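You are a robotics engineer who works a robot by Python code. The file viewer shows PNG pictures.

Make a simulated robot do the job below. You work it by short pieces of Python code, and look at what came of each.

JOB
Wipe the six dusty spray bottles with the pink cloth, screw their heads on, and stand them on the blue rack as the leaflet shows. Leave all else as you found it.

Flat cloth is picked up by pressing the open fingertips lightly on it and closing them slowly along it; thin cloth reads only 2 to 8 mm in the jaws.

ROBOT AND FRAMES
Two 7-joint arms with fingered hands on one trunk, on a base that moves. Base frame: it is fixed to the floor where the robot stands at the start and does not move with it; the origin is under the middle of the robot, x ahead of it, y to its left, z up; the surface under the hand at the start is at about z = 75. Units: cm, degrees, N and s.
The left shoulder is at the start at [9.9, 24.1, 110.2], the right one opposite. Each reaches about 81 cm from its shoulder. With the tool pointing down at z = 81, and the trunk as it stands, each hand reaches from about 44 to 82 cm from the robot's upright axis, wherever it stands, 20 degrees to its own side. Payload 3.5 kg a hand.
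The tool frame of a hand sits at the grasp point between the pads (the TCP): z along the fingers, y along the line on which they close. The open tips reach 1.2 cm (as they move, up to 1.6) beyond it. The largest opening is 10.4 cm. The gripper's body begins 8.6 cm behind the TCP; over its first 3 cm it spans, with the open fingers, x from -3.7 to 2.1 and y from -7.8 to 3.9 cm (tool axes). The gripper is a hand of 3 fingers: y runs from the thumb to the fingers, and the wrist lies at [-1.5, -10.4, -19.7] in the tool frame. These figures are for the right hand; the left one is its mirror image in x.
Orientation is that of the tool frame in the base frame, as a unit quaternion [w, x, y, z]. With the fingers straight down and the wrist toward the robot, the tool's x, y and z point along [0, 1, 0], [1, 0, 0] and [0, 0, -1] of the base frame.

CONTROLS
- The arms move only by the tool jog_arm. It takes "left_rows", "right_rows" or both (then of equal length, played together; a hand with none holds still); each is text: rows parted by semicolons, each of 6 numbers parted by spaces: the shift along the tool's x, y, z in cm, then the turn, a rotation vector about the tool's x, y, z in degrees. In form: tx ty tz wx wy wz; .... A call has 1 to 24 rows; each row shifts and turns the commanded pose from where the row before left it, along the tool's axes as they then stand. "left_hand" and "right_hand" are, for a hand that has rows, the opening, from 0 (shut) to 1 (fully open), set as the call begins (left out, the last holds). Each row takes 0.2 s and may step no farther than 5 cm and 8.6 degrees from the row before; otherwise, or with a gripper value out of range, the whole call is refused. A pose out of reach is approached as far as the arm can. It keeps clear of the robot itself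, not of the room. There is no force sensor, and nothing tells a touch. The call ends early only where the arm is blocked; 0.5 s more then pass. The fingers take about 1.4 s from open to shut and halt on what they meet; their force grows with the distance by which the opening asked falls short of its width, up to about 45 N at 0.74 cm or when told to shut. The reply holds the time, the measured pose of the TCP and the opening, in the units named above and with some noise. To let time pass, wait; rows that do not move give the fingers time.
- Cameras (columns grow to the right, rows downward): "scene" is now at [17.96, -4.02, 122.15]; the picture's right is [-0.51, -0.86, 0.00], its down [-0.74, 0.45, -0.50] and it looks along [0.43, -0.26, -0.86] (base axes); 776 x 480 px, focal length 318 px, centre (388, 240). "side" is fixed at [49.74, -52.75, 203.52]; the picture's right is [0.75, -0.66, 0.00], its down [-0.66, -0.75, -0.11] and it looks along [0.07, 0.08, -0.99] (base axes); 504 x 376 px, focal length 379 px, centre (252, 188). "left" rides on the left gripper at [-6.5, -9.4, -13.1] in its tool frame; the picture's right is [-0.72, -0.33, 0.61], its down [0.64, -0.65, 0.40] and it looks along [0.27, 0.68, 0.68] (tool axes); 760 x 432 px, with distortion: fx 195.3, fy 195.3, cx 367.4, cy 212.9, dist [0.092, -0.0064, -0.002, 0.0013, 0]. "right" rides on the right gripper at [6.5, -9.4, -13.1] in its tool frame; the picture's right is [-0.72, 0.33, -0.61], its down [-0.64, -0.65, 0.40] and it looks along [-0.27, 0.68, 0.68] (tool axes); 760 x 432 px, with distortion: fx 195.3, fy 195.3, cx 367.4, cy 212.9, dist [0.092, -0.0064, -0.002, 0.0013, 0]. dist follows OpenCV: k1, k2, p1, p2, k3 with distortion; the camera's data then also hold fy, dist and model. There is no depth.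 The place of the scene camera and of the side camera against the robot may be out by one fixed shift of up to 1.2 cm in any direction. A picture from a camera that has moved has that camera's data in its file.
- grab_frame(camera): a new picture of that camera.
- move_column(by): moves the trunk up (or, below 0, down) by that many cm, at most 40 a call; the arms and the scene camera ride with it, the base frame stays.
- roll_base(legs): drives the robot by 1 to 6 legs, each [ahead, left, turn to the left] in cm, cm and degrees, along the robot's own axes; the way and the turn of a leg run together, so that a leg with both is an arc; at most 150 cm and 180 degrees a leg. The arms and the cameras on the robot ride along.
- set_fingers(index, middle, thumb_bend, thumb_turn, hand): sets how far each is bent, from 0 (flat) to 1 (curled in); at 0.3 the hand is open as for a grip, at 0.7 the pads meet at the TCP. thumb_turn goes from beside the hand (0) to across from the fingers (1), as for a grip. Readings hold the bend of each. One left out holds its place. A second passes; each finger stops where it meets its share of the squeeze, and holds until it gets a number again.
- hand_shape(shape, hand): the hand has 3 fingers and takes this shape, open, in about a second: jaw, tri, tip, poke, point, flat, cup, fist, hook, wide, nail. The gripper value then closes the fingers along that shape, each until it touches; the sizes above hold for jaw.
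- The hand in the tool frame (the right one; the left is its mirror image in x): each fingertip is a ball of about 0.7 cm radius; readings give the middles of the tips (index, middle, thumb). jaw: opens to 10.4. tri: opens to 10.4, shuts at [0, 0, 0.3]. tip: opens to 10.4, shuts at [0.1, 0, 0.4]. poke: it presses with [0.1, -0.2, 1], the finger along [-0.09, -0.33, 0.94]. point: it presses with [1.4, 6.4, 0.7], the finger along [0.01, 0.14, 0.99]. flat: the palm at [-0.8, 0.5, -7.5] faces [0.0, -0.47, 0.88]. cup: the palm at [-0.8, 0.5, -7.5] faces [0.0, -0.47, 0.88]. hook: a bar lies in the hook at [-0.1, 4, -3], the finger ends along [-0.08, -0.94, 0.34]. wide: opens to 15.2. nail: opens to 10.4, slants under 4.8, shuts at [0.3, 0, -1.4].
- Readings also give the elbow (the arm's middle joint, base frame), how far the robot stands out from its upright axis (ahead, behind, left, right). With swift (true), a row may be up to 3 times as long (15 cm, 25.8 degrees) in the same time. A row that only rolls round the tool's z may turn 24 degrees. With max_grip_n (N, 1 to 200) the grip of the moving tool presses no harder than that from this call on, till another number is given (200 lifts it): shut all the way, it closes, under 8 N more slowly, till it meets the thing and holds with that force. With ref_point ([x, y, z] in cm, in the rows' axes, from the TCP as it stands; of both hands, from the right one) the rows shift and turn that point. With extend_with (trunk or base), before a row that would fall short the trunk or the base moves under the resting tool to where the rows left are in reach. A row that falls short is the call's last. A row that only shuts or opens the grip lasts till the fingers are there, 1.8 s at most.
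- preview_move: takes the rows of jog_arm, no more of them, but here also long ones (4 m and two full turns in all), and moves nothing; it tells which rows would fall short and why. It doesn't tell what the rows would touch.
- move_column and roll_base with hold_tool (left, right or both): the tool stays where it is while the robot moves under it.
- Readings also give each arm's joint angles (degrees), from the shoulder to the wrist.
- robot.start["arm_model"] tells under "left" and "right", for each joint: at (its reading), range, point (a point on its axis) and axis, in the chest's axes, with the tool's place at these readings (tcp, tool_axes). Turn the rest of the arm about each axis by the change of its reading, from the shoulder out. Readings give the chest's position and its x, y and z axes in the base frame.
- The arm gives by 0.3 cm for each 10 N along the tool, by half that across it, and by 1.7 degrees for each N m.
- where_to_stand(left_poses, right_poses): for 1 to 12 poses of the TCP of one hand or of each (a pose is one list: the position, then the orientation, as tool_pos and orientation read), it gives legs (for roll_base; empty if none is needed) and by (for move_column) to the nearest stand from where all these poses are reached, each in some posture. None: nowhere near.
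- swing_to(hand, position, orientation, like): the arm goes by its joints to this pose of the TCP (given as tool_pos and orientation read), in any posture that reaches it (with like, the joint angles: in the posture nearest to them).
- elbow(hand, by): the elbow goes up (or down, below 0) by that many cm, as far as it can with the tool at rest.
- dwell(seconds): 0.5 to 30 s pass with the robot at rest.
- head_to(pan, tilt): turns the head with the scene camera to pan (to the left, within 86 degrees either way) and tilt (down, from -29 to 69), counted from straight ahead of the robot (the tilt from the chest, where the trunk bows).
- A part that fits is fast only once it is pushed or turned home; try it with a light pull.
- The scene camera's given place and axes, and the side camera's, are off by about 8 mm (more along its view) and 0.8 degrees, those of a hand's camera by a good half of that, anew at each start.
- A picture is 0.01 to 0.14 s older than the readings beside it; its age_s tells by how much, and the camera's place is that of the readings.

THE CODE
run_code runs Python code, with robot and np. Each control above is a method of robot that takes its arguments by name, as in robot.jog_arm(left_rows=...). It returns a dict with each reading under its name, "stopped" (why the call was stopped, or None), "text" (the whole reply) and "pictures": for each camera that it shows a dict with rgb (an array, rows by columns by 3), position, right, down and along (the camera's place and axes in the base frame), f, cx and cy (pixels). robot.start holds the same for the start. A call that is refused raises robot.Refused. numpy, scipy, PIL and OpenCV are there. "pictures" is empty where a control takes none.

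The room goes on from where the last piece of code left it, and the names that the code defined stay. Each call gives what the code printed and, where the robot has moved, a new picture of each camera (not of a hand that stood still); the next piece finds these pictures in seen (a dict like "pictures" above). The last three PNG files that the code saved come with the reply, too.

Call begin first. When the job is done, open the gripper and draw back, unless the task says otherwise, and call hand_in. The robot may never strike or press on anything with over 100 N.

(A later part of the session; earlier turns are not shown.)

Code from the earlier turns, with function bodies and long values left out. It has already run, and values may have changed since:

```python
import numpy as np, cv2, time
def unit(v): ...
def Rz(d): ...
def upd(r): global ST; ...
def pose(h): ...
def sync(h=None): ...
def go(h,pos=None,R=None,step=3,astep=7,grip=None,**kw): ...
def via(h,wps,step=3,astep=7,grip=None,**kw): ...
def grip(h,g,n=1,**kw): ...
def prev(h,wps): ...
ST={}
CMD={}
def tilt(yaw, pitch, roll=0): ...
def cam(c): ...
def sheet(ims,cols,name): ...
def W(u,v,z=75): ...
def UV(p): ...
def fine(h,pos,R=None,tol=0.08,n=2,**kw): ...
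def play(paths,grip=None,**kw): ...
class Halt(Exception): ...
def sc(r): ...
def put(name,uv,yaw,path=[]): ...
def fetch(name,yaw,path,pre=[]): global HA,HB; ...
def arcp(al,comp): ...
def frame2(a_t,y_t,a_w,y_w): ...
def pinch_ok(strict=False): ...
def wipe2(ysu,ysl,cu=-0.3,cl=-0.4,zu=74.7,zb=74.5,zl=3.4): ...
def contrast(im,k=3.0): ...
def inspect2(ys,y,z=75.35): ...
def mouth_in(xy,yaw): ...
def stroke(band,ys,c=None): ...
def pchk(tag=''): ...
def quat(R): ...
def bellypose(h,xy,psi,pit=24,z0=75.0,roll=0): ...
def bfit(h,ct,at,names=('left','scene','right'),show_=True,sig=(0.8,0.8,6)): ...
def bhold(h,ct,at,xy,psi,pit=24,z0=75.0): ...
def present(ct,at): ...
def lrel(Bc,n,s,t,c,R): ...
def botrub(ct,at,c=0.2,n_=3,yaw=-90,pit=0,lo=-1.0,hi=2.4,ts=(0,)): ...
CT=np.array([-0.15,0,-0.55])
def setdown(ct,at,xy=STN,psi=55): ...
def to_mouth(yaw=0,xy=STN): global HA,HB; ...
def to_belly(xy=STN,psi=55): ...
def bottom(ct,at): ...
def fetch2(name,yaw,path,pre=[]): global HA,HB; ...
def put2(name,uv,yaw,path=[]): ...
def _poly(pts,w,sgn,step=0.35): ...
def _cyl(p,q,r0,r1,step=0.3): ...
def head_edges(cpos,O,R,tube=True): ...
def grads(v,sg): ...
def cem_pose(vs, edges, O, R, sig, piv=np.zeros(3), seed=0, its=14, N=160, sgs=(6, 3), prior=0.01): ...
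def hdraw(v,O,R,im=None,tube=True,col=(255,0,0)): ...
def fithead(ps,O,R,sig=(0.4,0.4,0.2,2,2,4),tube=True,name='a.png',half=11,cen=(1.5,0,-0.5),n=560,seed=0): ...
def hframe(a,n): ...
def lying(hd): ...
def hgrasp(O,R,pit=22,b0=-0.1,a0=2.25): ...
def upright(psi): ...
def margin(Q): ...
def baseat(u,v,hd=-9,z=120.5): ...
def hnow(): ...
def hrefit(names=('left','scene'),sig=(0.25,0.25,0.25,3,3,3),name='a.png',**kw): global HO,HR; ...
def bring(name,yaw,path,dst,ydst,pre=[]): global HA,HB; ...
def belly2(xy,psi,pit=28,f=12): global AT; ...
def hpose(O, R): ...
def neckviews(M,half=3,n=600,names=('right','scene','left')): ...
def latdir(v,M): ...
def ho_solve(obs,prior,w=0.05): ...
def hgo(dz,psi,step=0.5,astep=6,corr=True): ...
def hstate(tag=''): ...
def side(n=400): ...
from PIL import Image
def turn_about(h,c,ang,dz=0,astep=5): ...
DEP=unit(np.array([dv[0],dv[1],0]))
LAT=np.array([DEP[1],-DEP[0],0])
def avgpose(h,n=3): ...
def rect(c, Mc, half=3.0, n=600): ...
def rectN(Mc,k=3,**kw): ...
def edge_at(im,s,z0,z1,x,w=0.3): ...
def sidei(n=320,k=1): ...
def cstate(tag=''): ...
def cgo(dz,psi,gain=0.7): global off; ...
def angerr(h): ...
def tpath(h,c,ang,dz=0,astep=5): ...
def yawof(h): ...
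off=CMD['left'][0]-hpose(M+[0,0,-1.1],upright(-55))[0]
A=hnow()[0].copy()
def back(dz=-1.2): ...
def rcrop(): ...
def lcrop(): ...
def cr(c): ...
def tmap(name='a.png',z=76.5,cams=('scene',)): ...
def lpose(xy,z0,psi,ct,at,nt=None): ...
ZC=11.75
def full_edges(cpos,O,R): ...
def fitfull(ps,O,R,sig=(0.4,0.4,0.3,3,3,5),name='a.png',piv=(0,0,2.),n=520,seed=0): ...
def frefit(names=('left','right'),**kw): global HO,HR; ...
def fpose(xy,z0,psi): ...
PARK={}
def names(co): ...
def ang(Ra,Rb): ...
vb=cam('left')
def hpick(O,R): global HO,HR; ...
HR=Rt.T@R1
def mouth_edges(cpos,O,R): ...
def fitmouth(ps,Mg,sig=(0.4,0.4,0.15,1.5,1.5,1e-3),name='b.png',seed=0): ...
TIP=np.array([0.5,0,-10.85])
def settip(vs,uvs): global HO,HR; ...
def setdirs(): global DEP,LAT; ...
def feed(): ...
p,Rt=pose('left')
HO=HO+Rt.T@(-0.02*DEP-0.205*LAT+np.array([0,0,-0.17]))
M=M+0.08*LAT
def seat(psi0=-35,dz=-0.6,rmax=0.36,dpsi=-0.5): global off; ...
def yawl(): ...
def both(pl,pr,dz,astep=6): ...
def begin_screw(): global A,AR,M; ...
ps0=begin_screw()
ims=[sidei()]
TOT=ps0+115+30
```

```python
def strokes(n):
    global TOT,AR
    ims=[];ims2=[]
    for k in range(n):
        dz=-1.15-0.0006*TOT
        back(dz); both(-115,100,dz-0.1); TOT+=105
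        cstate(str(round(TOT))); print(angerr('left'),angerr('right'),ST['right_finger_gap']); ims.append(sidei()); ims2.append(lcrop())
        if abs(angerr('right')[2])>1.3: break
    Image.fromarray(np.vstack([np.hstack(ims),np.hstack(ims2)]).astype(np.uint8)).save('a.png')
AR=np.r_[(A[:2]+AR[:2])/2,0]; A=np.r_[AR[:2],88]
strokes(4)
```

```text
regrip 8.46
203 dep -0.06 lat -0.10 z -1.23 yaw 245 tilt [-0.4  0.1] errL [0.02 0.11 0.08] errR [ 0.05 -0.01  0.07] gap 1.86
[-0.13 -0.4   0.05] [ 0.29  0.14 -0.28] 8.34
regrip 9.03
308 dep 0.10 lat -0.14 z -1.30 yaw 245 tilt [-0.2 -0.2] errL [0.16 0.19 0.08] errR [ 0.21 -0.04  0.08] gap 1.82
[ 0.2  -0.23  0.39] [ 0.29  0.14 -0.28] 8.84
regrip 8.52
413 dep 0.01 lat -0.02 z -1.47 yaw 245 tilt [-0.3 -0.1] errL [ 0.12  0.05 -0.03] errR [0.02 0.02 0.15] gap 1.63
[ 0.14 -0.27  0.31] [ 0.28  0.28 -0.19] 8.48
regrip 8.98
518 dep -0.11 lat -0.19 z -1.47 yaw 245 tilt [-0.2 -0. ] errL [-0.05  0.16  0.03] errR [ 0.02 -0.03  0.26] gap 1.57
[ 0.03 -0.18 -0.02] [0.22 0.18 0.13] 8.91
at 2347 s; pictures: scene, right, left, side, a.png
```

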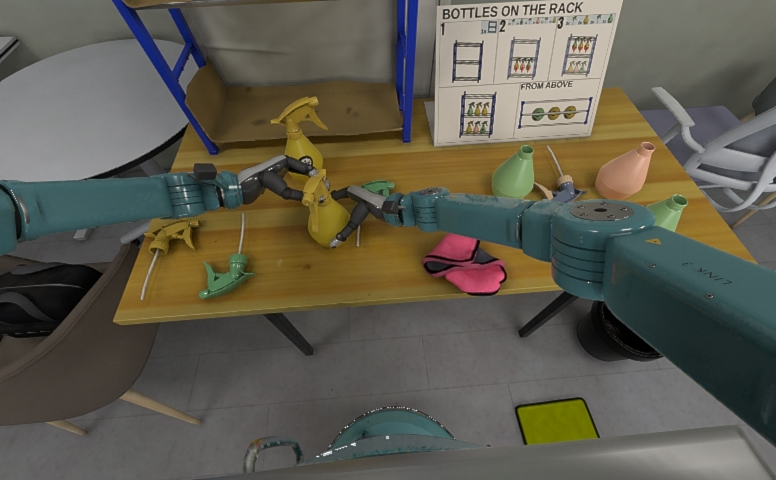

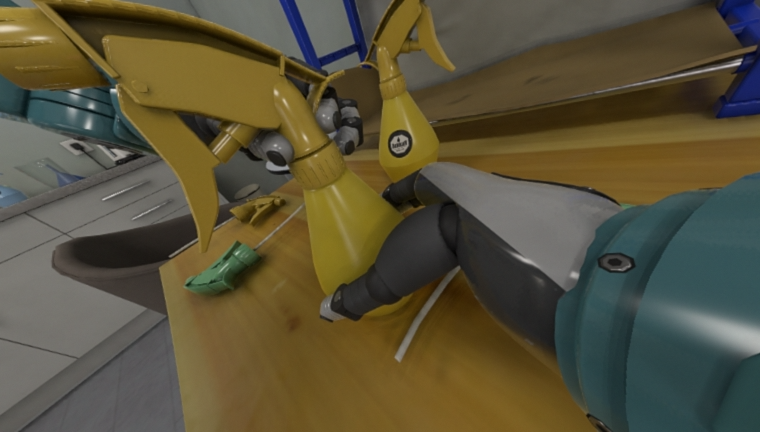

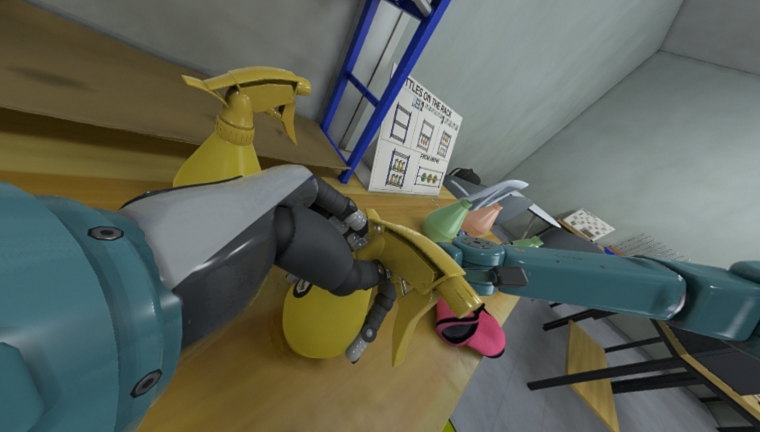

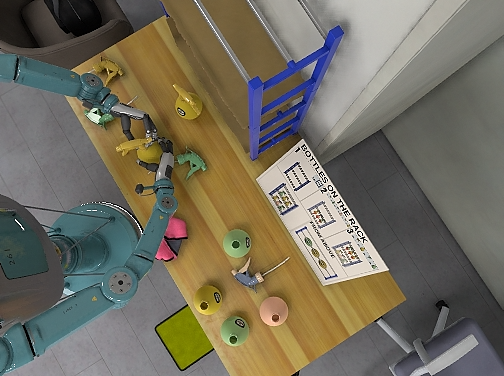

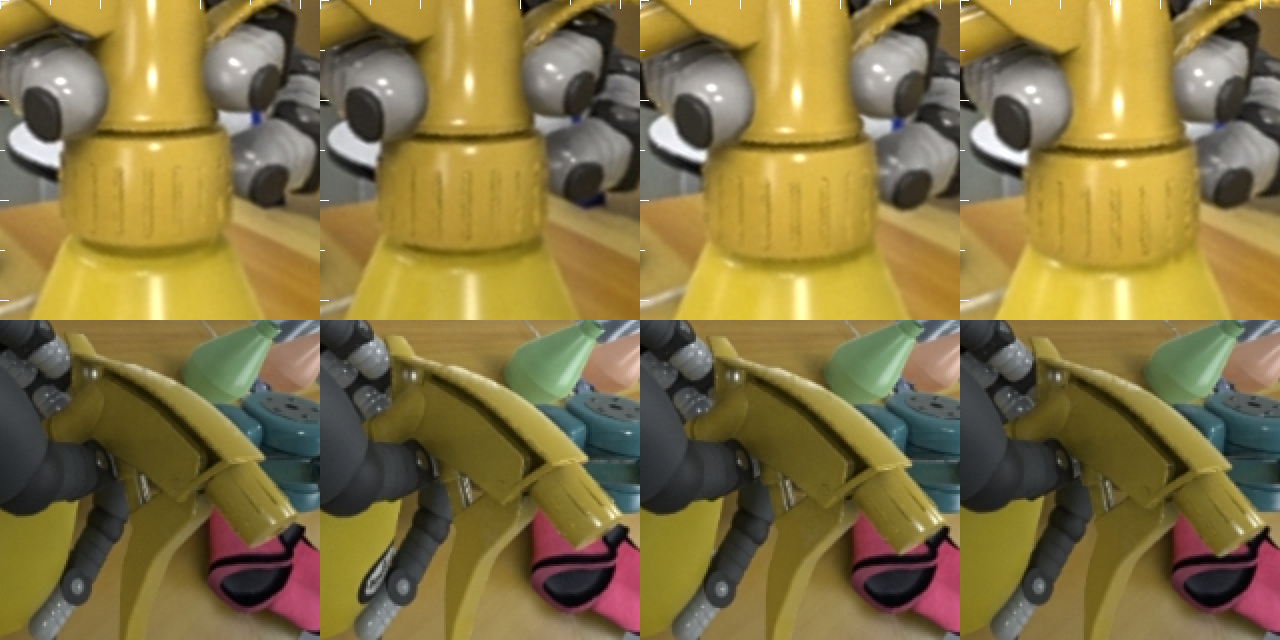

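```python
def last(steps=((-55,55),(-62,60),(-69,65),(-76,70),(-83,75)),regrip=True):
    ims=[];ims2=[]
    if regrip: back(-1.4)
    for pl,pr in steps:
        both(pl,pr,-1.5); cstate(); print(angerr('left'),angerr('right'),ST['right_finger_gap']); ims.append(rcrop()); ims2.append(cam('left')['rgb'][190:380,275:500].repeat(2,0).repeat(2,1)[30:350,20:440])
    Image.fromarray(np.hstack(ims)).save('b.png'); sheet(ims2,3,'a.png')
last()
```

```text
regrip 8.65
 dep -0.03 lat 0.07 z -1.46 yaw -55 tilt [-0.2 -0.3] errL [ 0.12 -0.06  0.04] errR [0.07 0.02 0.04] gap 1.61
[ 0.25 -0.19  0.04] [ 0.19  0.12 -0.13] 8.65
 dep -0.09 lat 0.04 z -1.45 yaw -62 tilt [-0.1 -0.2] errL [ 0.06 -0.05  0.05] errR [-0.04  0.03  0.06] gap 1.61
[ 0.19 -0.06 -0.  ] [-0.01  0.11 -0.24] 8.62
 dep -0.03 lat 0.06 z -1.45 yaw -68 tilt [-0.2 -0.3] errL [ 0.12 -0.04  0.05] errR [0.09 0.05 0.07] gap 1.6
[ 0.28 -0.25  0.56] [ 0.03  0.21 -0.43] 8.61
 dep 0.11 lat -0.04 z -1.47 yaw -76 tilt [-0.2 -0.2] errL [0.21 0.11 0.03] errR [0.1  0.09 0.11] gap 1.68
[ 0.16 -0.17  0.16] [ 0.04  0.15 -0.34] 8.61
 dep 0.17 lat -0.03 z -1.49 yaw -83 tilt [ 0.  -0.2] errL [0.28 0.12 0.01] errR [ 0.11  0.08 -0.03] gap 1.56
[0.16 0.02 0.08] [ 0.09  0.19 -0.81] 8.61
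at 2359 s; pictures: scene, right, left, side, b.png, a.png
```

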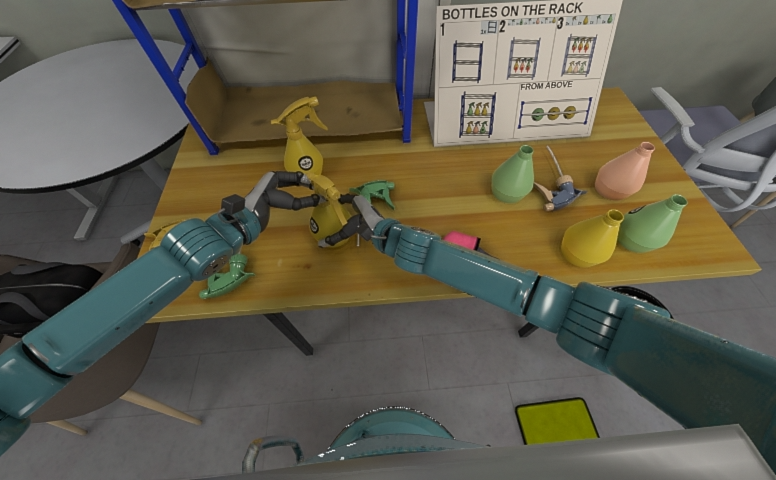

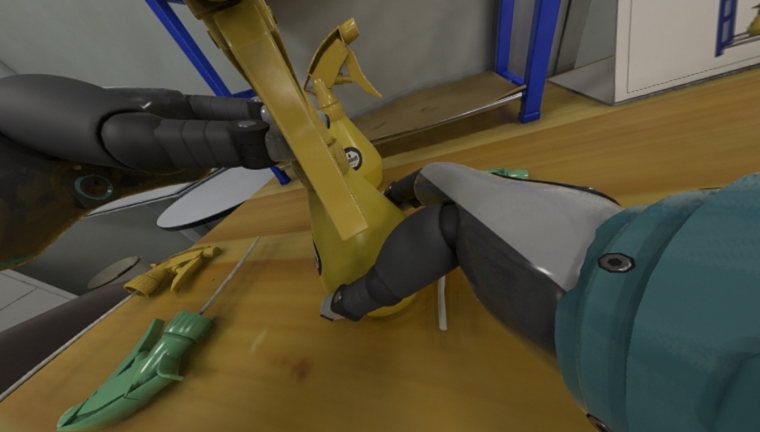

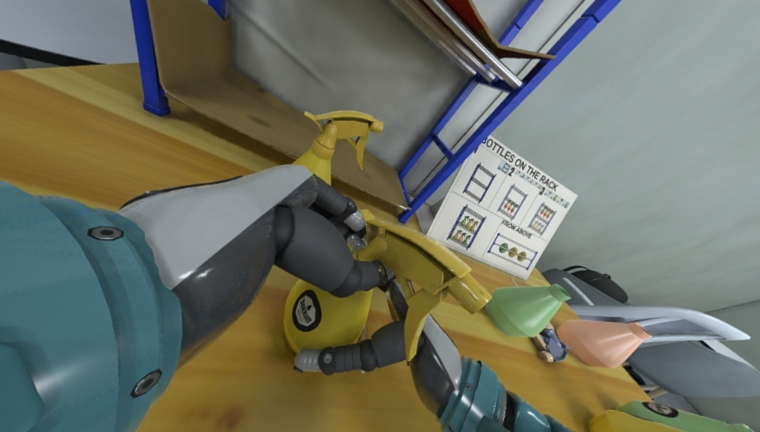

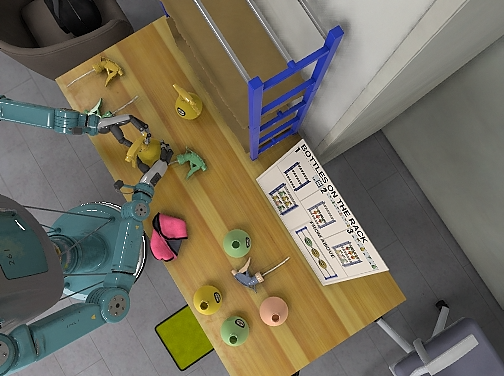

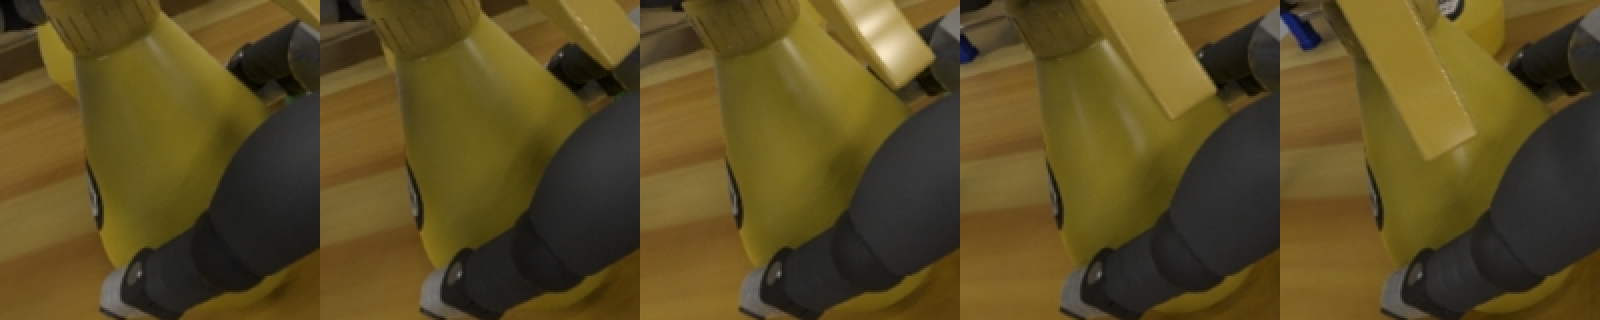

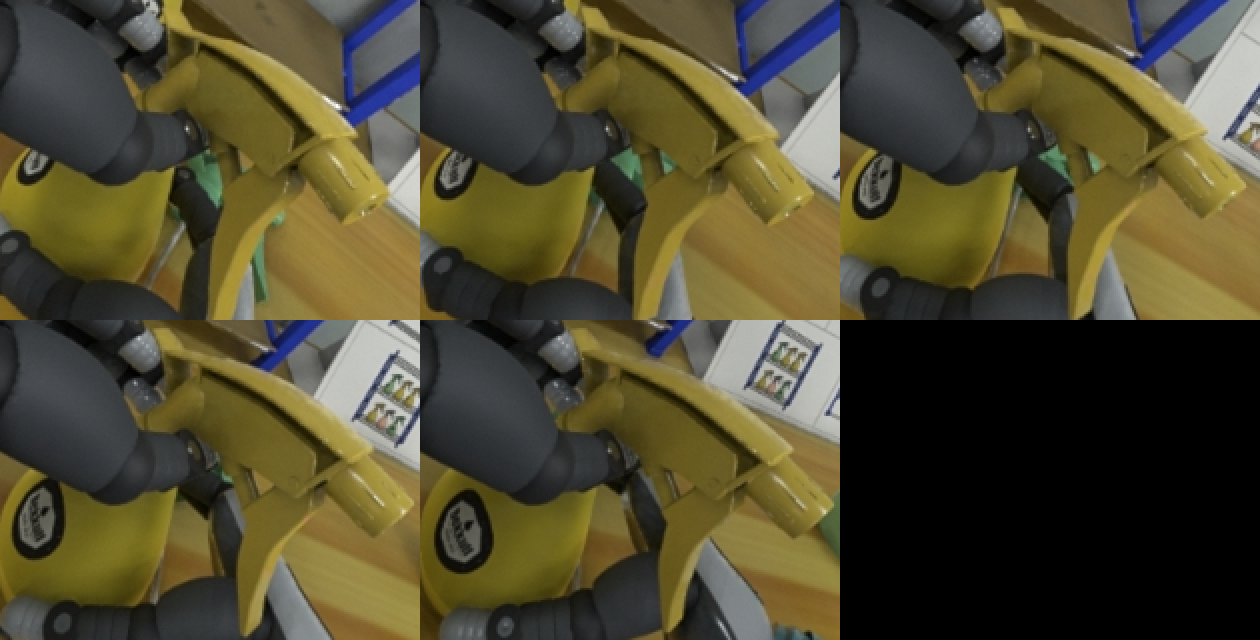

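```python
last(((-83,75),(-89,80),(-95,85)),False)
```

```text
dep 0.19 lat -0.03 z -1.47 yaw -83 tilt [ 0.  -0.2] errL [0.3  0.13 0.03] errR [ 0.15  0.08 -0.02] gap 1.56
[0.16 0.02 0.08] [-0.03  0.1  -0.78] 8.61
 dep 0.11 lat 0.15 z -1.45 yaw -89 tilt [-0.1  0.4] errL [ 0.29 -0.05  0.05] errR [0.11 0.14 0.19] gap 1.55
[-0.38 -0.1   0.39] [-0.02 -0.07 -0.74] 8.58
 dep 0.07 lat 0.10 z -1.40 yaw 265 tilt [0.3 0.2] errL [ 0.25 -0.02  0.09] errR [0.15 0.12 0.24] gap 1.55
[-0.23  0.28  0.33] [ 0.31 -0.18 -0.87] 8.58
at 2360 s; pictures: scene, right, left, side, b.png, a.png
```

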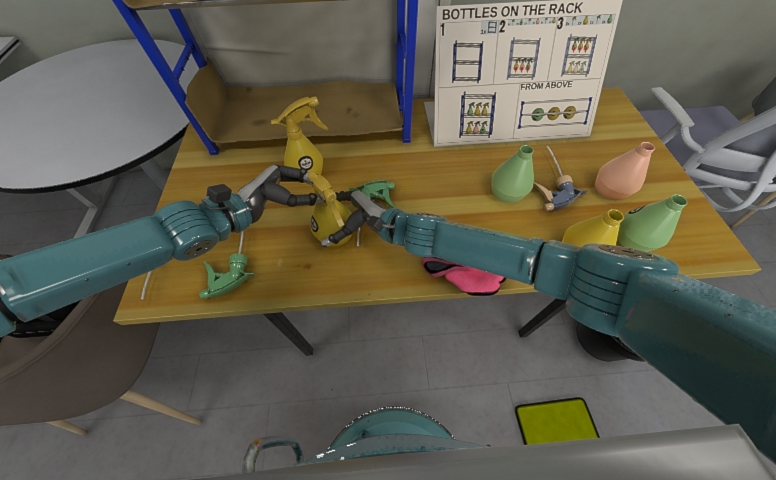

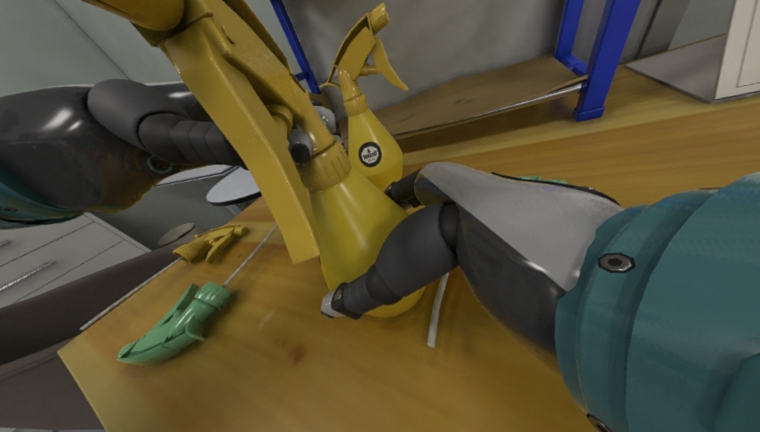

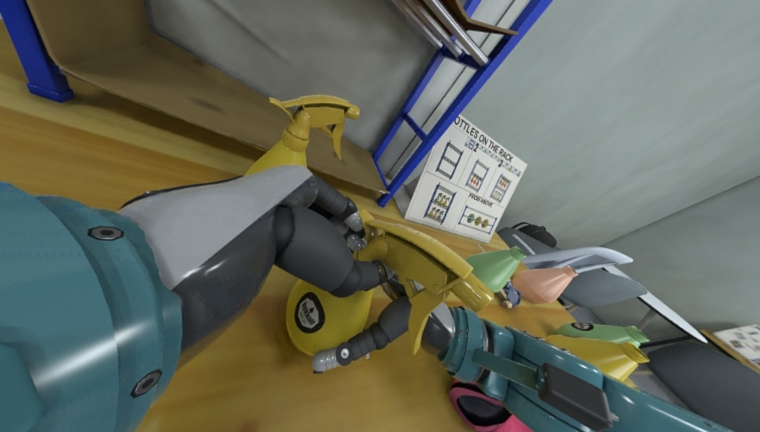

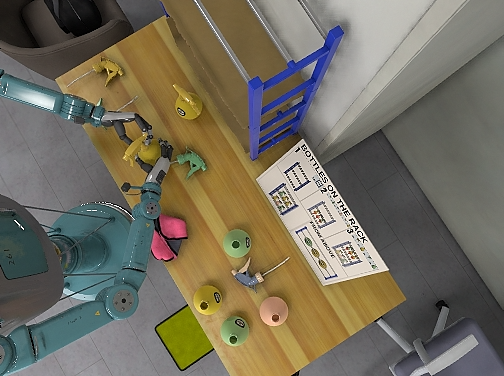

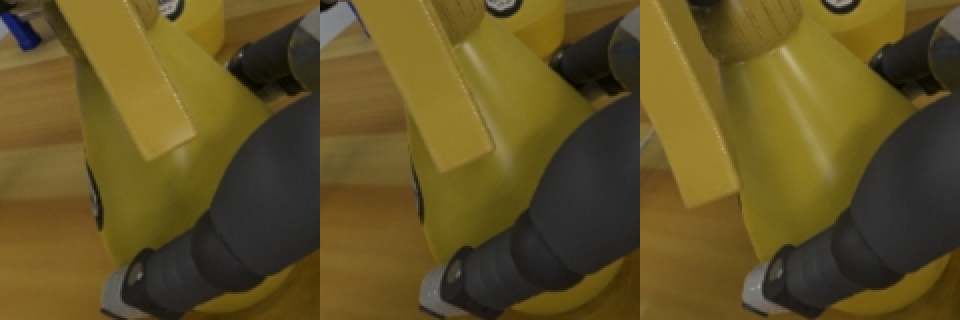

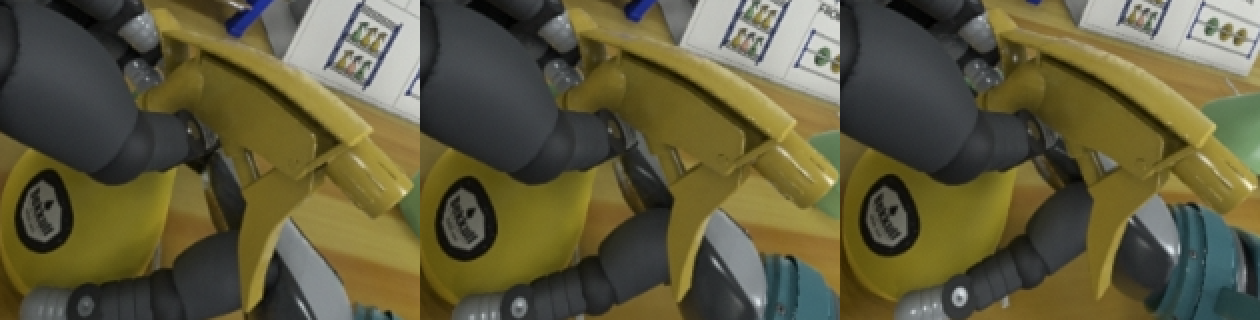

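```python
both(-84,82,-1.5)
ylast=yawl()
def lopen():
    p,Rt=CMD['left']; Rh=Rt@HR
    grip('left',0.30); go('left',p+[0,0,-0.45],step=0.25)
    go('left',p+[0,0,-0.9]+0.1*Rh[:,0],step=0.2,grip=0.44)
O,R=hnow(); R=R@Rz(8)
lopen()
ps=[cam(c) for c in ('left','right','scene')]
O,R=fitfull(ps,O,R,sig=(0.5,0.5,0.2,2,2,7),name=None); O,R=fitfull(ps,O,R,sig=(0.3,0.3,0.2,2,2,4),seed=1)
p,Rt=pose('left'); print([R.T@(p+Rt@np.array(t)-O) for t in ST['left_fingertips']])
```

```text
base [ 40.89 -11.74  74.71] [41.48 15.9 ] tilt [ 0.  -0.5] nozzle hd -164 score 0.495
base [ 40.9  -11.76  74.67] [41.49 15.91] tilt [ 0.  -0.6] nozzle hd -164 score 0.517
[array([-3.55,  0.28,  1.86]), array([-3.6 , -0.39,  0.36]), array([ 2.5 , -1.07,  1.84])]
at 2365 s; pictures: scene, left, side, a.png
```

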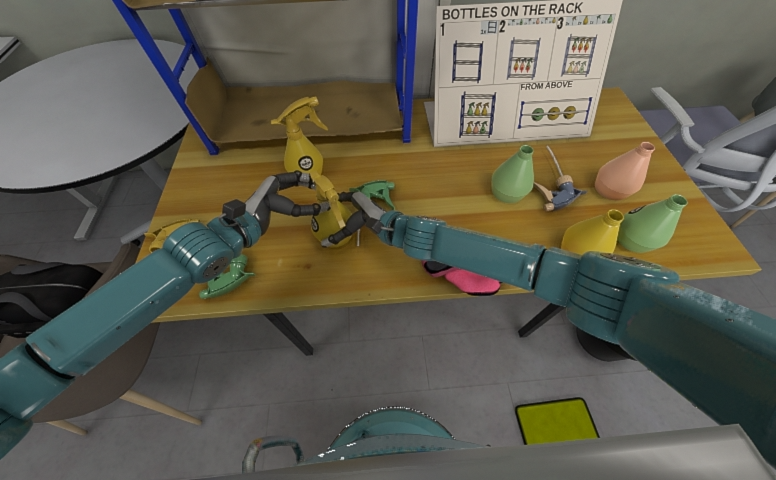

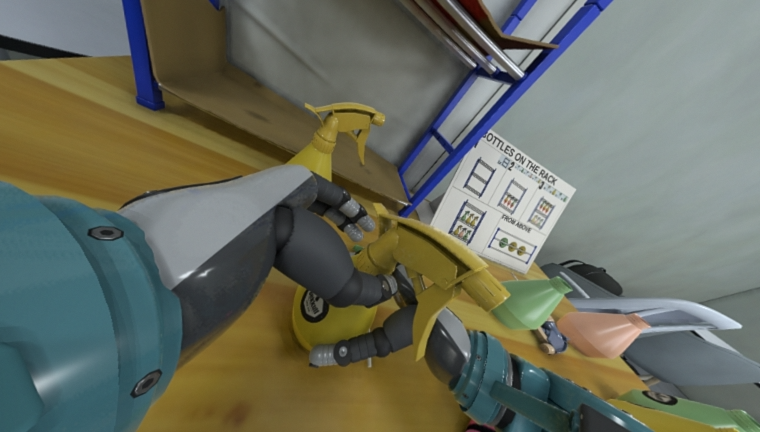

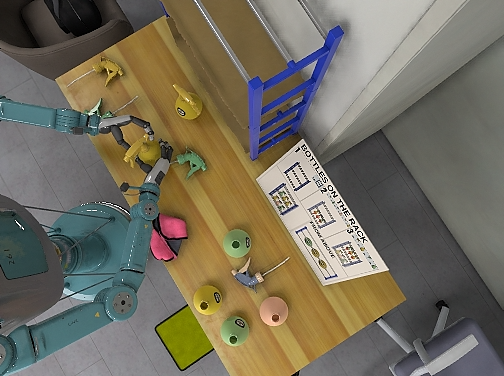

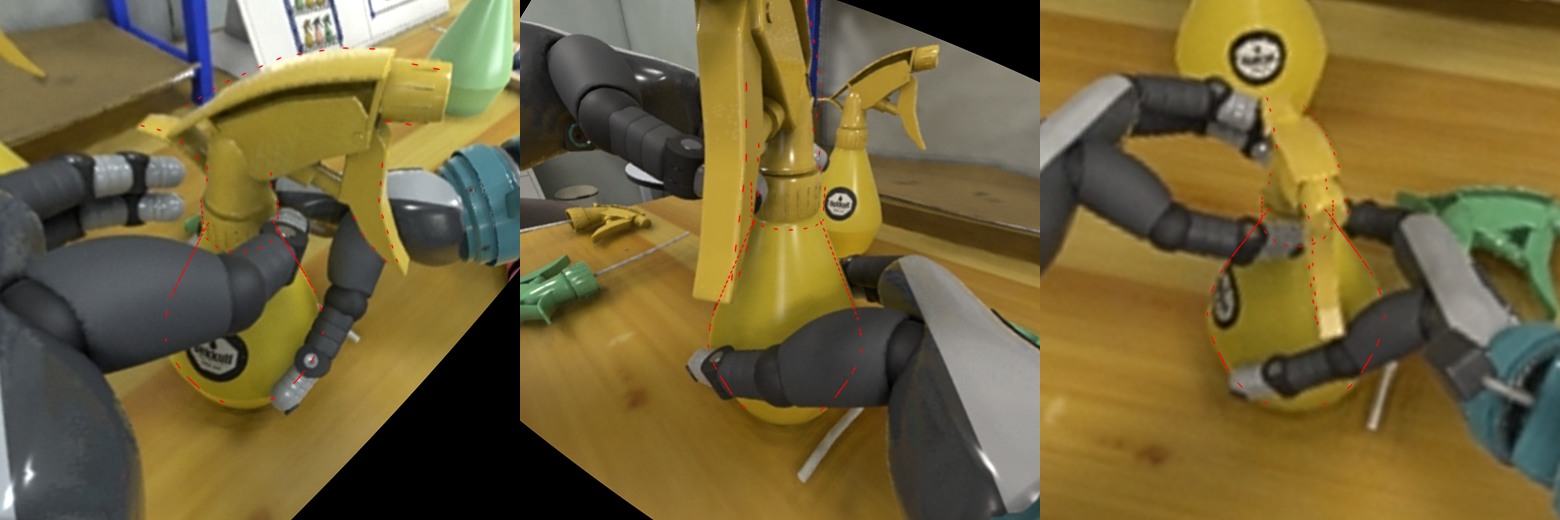

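```python
def cgrab(O,R,a0=1.3,b0=0.35,f=15,pit=22):
    global HO,HR
    pg,Rg=hgrasp(O,R,pit,b0,a0)
    fine('left',pg,Rg,step=0.6,astep=4,tol=0.12,n=1)
    p,Rt=pose('left'); HO=Rt.T@(O-p); HR=Rt.T@R
    grip('left',0.0,max_grip_n=f); print('collar grip',ST['left_finger_gap'],ST['left_fingertips'])
def rback():
    grip('right',0.8); p,R=CMD['right']
    via('right',[(p-6*R[:,2]+[0,0,1],R),(p-12*R[:,2]+[0,0,9],R)])
    upd(robot.hand_shape(shape='jaw',hand='right')); sync('right')
    via('right',[(W(64,12,98),tilt(35,25))],astep=8.3,grip=0.085)
Ou=np.r_[O[:2],75+ZC]; Ru=Rz(np.degrees(np.arctan2(R[1,0],R[0,0])))
sync('left'); go('left',CMD['left'][0]+0.4*Ru[:,0],step=0.4)
cgrab(Ou,Ru)
rback()
go('left',CMD['left'][0]+[0,0,1.5],step=0.5)
O,R=frefit(('left','right','scene'),sig=(0.4,0.4,0.3,3,3,5))
```

```text
collar grip 2.56 [[-0.66, 1.53, 0.33], [1.09, 1.98, 0.39], [-0.02, -2.02, 0.2]]
base [ 40.77 -12.97  76.4 ] [42.71 15.97] tilt [-0.6  5.9] nozzle hd -162 score 0.527
HO [ 1.53 -0.23 -0.08] a [-0.89  0.02 -0.46] n [-0.04 -1.    0.04]
at 2377 s; pictures: scene, right, left, side, a.png
```

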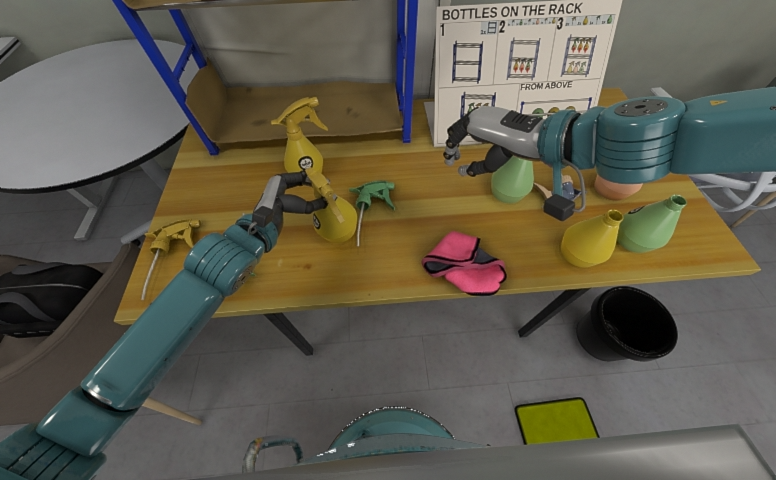

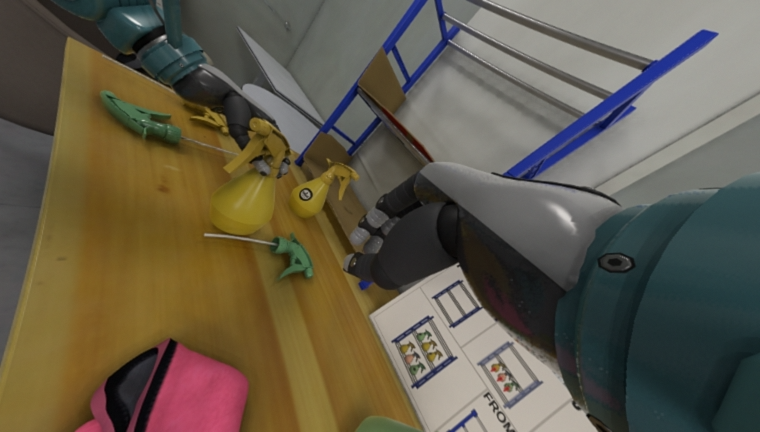

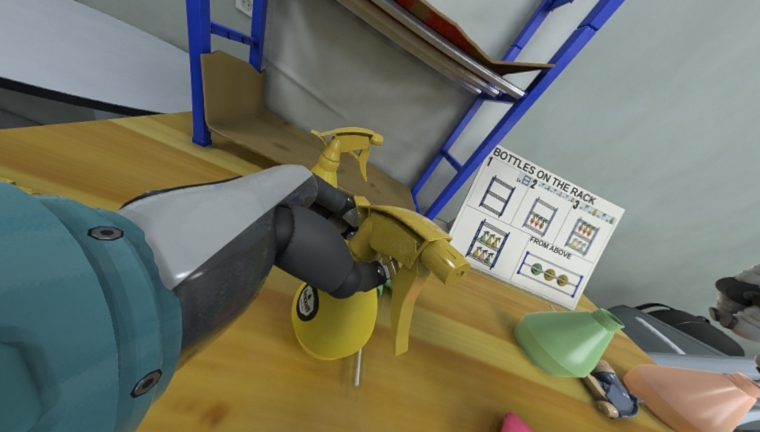

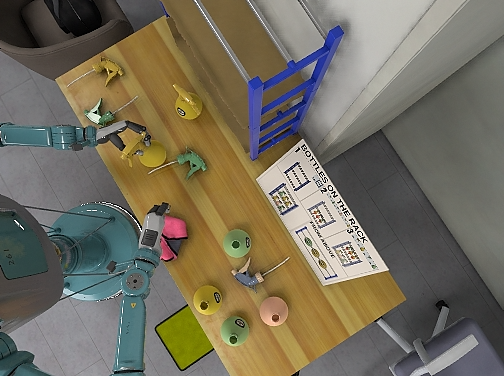

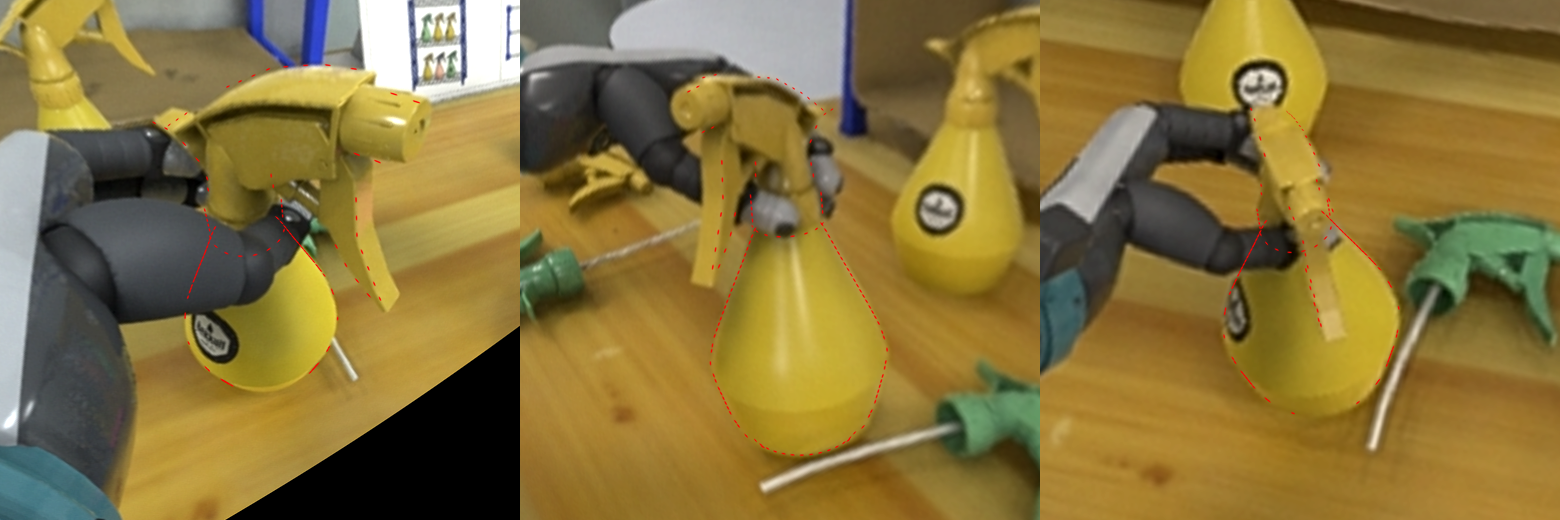

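```python
sync('left'); G=W(8.5,31.5)
wps=[fpose(W(41,16),80.5,-72),fpose(W(24,22),80.5,-45),fpose(G,80.5,-18),fpose(G,76.3,-18)]
print(prev('left',wps))
via('left',wps,step=2.5,astep=7)
print(ST['left_joint angles'])
O,R=frefit(('left','right','scene'),sig=(0.3,0.3,0.3,2,2,4))
```

```text
every row is in reach
left fingertips at the last pose, as now bent (base frame): [[63.1, 19.6, 89.9], [62.6, 20.2, 88.3], [61.6, 16.6, 89.3]]
[35.8, 21.2, -9.6, 69.7, -22.3, -40.0, 121.3]
base [61.12 18.14 76.41] [ 8.83 31.26] tilt [-0.1  1.6] nozzle hd -107 score 0.535
HO [ 1.52 -0.05 -0.15] a [-0.88  0.04 -0.48] n [-0.07 -1.    0.04]
at 2381 s; pictures: scene, left, side, a.png
```

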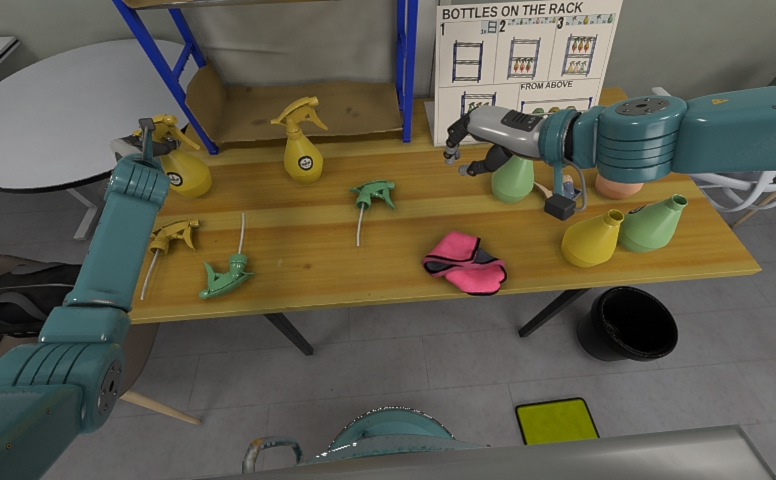

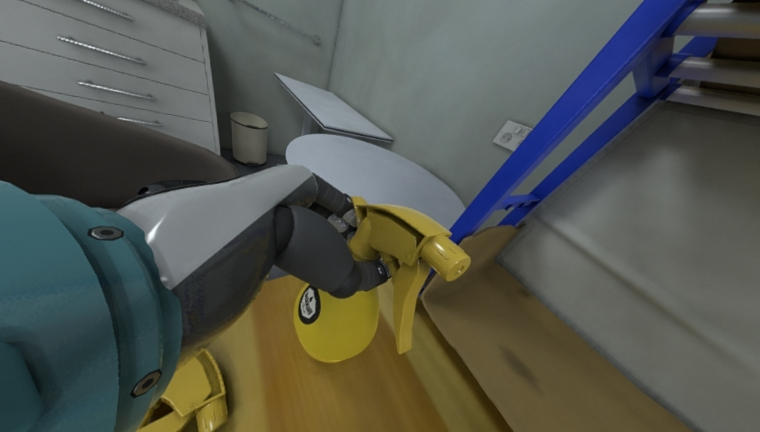

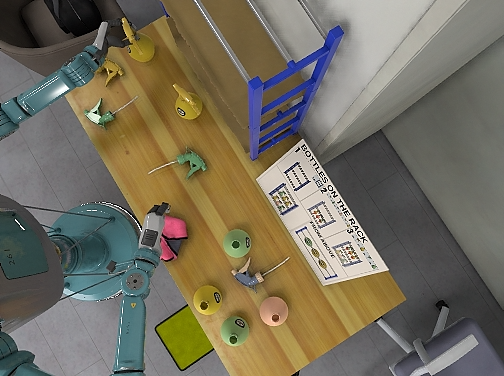

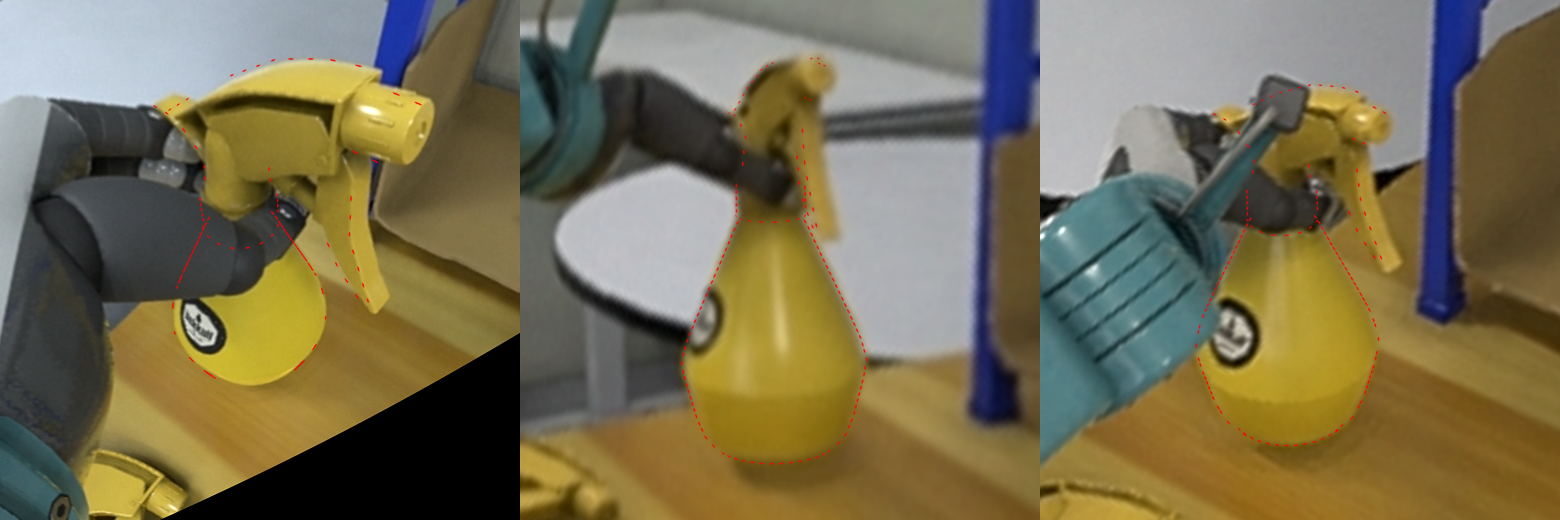

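```python
def lrelease(G,z0,psi,names=('left','right','scene'),opn=0.48,press=0.0):
    sync('left')
    go('left',*fpose(G,z0+0.6,psi),step=0.6,astep=3)
    go('left',*fpose(G,z0-press,psi),step=0.25)
    print('set down err',pose('left')[0]-CMD['left'][0])
    O,R=hnow(); Rb=upright(psi)
    grip('left',0.36); grip('left',opn)
    O1,R1=fitfull([cam(c) for c in names],np.r_[O[:2],z0+ZC],Rb,sig=(0.4,0.4,0.3,2,2,4),name='b.png')
    p,Rt=pose('left'); t=[R1.T@(p+Rt@np.array(x)-O1) for x in ST['left_fingertips']]; print('tips',np.round(t,1))
    Rb=Rz(np.degrees(np.arctan2(R1[1,0],R1[0,0])))
    dn=np.clip(-(t[2][0]+(t[0][0]+t[1][0])/2)/2,-0.6,0.6)
    go('left',CMD['left'][0]+Rb@np.array([dn,0,0]),step=0.3)
    go('left',CMD['left'][0]+Rb@np.array([0,-2,0]),step=0.5)
    O2,R2=fitfull([cam(c) for c in names],O1,R1,sig=(0.6,0.6,0.2,2,2,4),name='a.png')
    if np.linalg.norm(O2-O1)>0.7: raise Halt('bottle follows')
    go('left',CMD['left'][0]+Rb@np.array([0,-4,0]),step=1.0)
    go('left',CMD['left'][0]+Rb@np.array([0,-4,1.5]),step=2)
    return fitfull([cam(c) for c in names],O2,R2,sig=(0.4,0.4,0.2,1,1,4),name='a.png')
PARK['Y2']=lrelease(G,75.0,-18)
```

```text
set down err [0.25 0.36 0.06]
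base [61.79 19.43 74.89] [ 7.45 31.72] tilt [ 0.3 -0.8] nozzle hd -106 score 0.501
tips [[-2.5  1.8  1.9]
 [-2.6  0.9  0.4]
 [ 3.8  0.5  1.3]]
base [62.01 19.72 75.07] [ 7.13 31.9 ] tilt [-0.7 -1.5] nozzle hd -109 score 0.546
base [62.08 19.82 75.08] [ 7.02 31.95] tilt [-0.5 -1.2] nozzle hd -109 score 0.595
at 2389 s; pictures: scene, left, side, b.png, a.png
```

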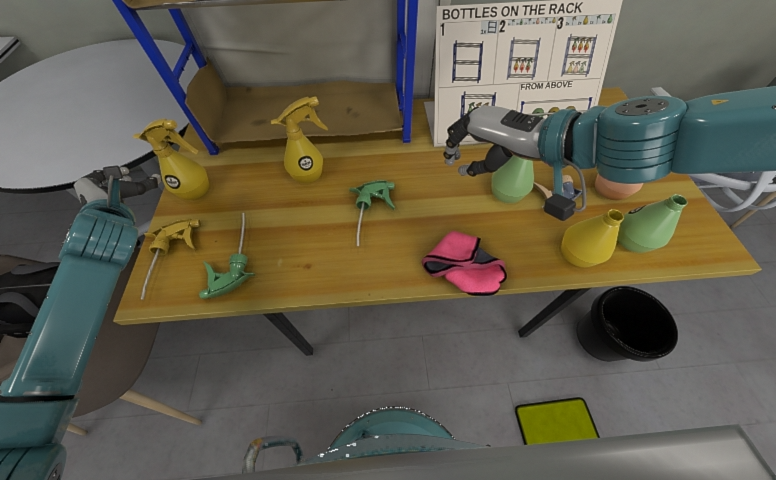

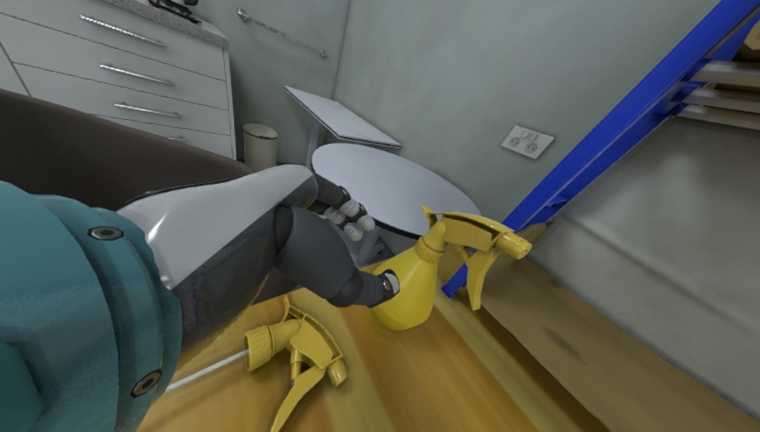

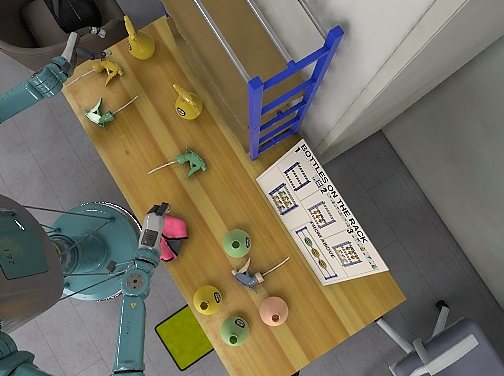

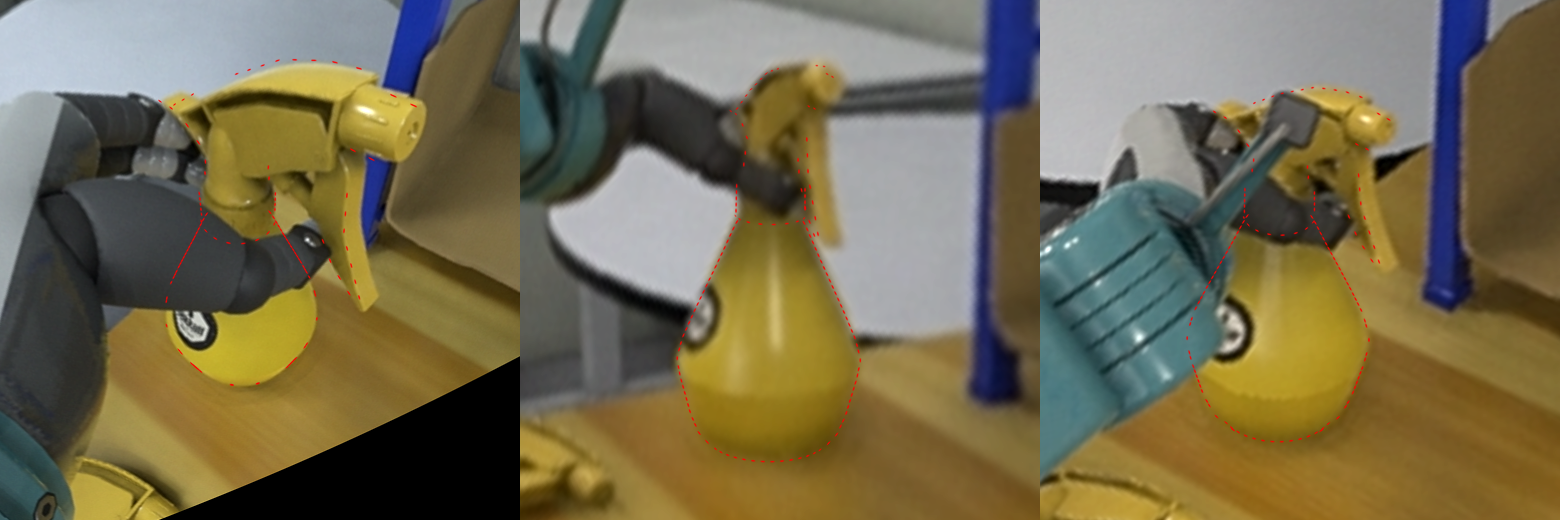

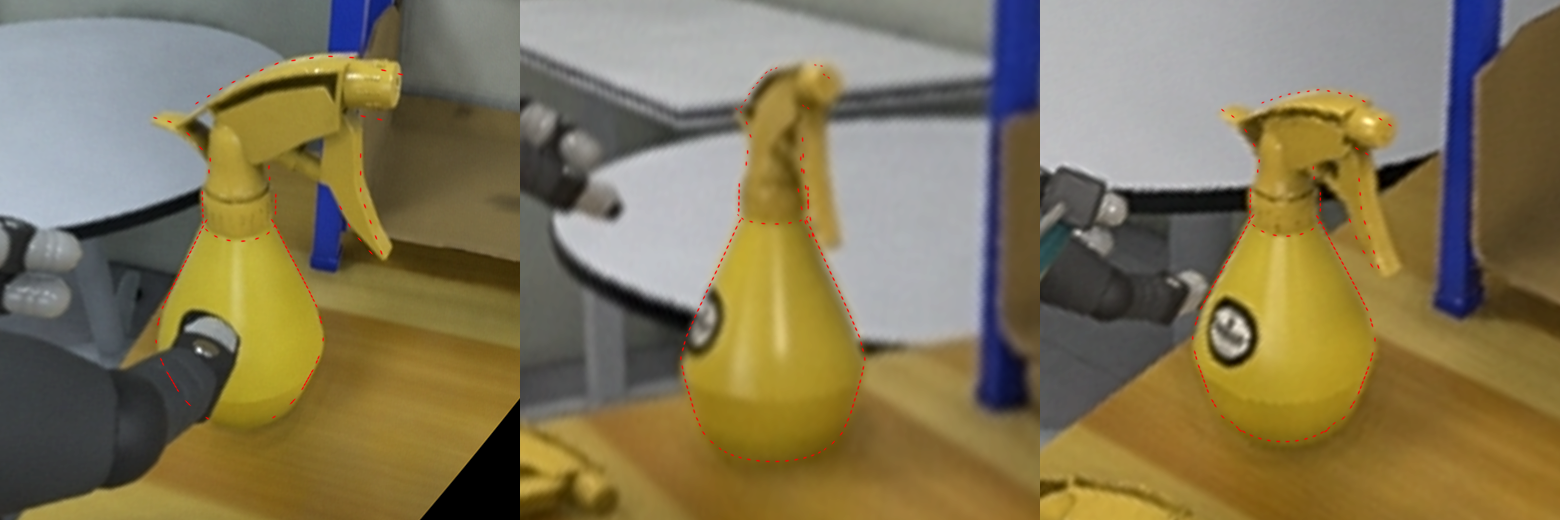

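```python
sync()
via('left',[(W(12,12,100),CMD['left'][1])],step=3)
O0=W(48.2,21.6,76.68); R0=lying(-19)
def rgrasp(O,R,a0=2.0):
    y=-unit(np.r_[R[:2,0],0]); z=np.array([0,0,-1.]); return np.r_[(O+R@np.array([0,0,a0]))[:2],76.55],np.c_[np.cross(y,z),y,z]
pg,Rg=rgrasp(O0,R0)
S0=cam('scene')
print(prev('right',[(pg+[0,0,12],Rg),(pg,Rg),(pg,Rz(-70)@Rg)]))
via('right',[(pg+[0,-3,13],Rg)],astep=8,grip=0.44); va=cam('right')
go('right',pg+[0,0,6],Rg,step=2.5); vb=cam('right')
O,R=fithead([va,vb,S0],O0,R0,sig=(0.7,0.7,0.15,2,2,5),name=None)
O,R=fithead([va,vb,S0],O,R,sig=(0.3,0.3,0.15,1.5,1.5,2),seed=1)
print(UV(O),np.degrees(np.arctan2(R[1,2],R[0,2])),ST['right_joint angles'])
```

```text
right hand would fall short: row 2, 3 (row 2: the arm is stretched; short by 10.1 cm and 0.0 degrees; another posture of the arm reaches the last pose; with extend_with the robot looks for a place from which the rows are in reach)
right fingertips at the last pose, as now bent (base frame): [[48.5, -19.4, 76.2], [48.5, -21.1, 76.3], [46.1, -20.0, 76.3]]
NOTE ['right hand out of reach, approached as far as the arm can: row 3 (row 3: the arm is stretched; short by 2.1 cm and 0.0 degrees)']
STOPPED None
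Traceback (most recent call last):
  File "code234", line 10, in <module>
    go('right',pg+[0,0,6],Rg,step=2.5); vb=cam('right')
    ~~^^^^^^^^^^^^^^^^^^^^^^^^^^^^^^^^
  File "code35", line 18, in play
    raise Halt('move ended short')
Halt: move ended short
at 2394 s; pictures: scene, right, left, side
```

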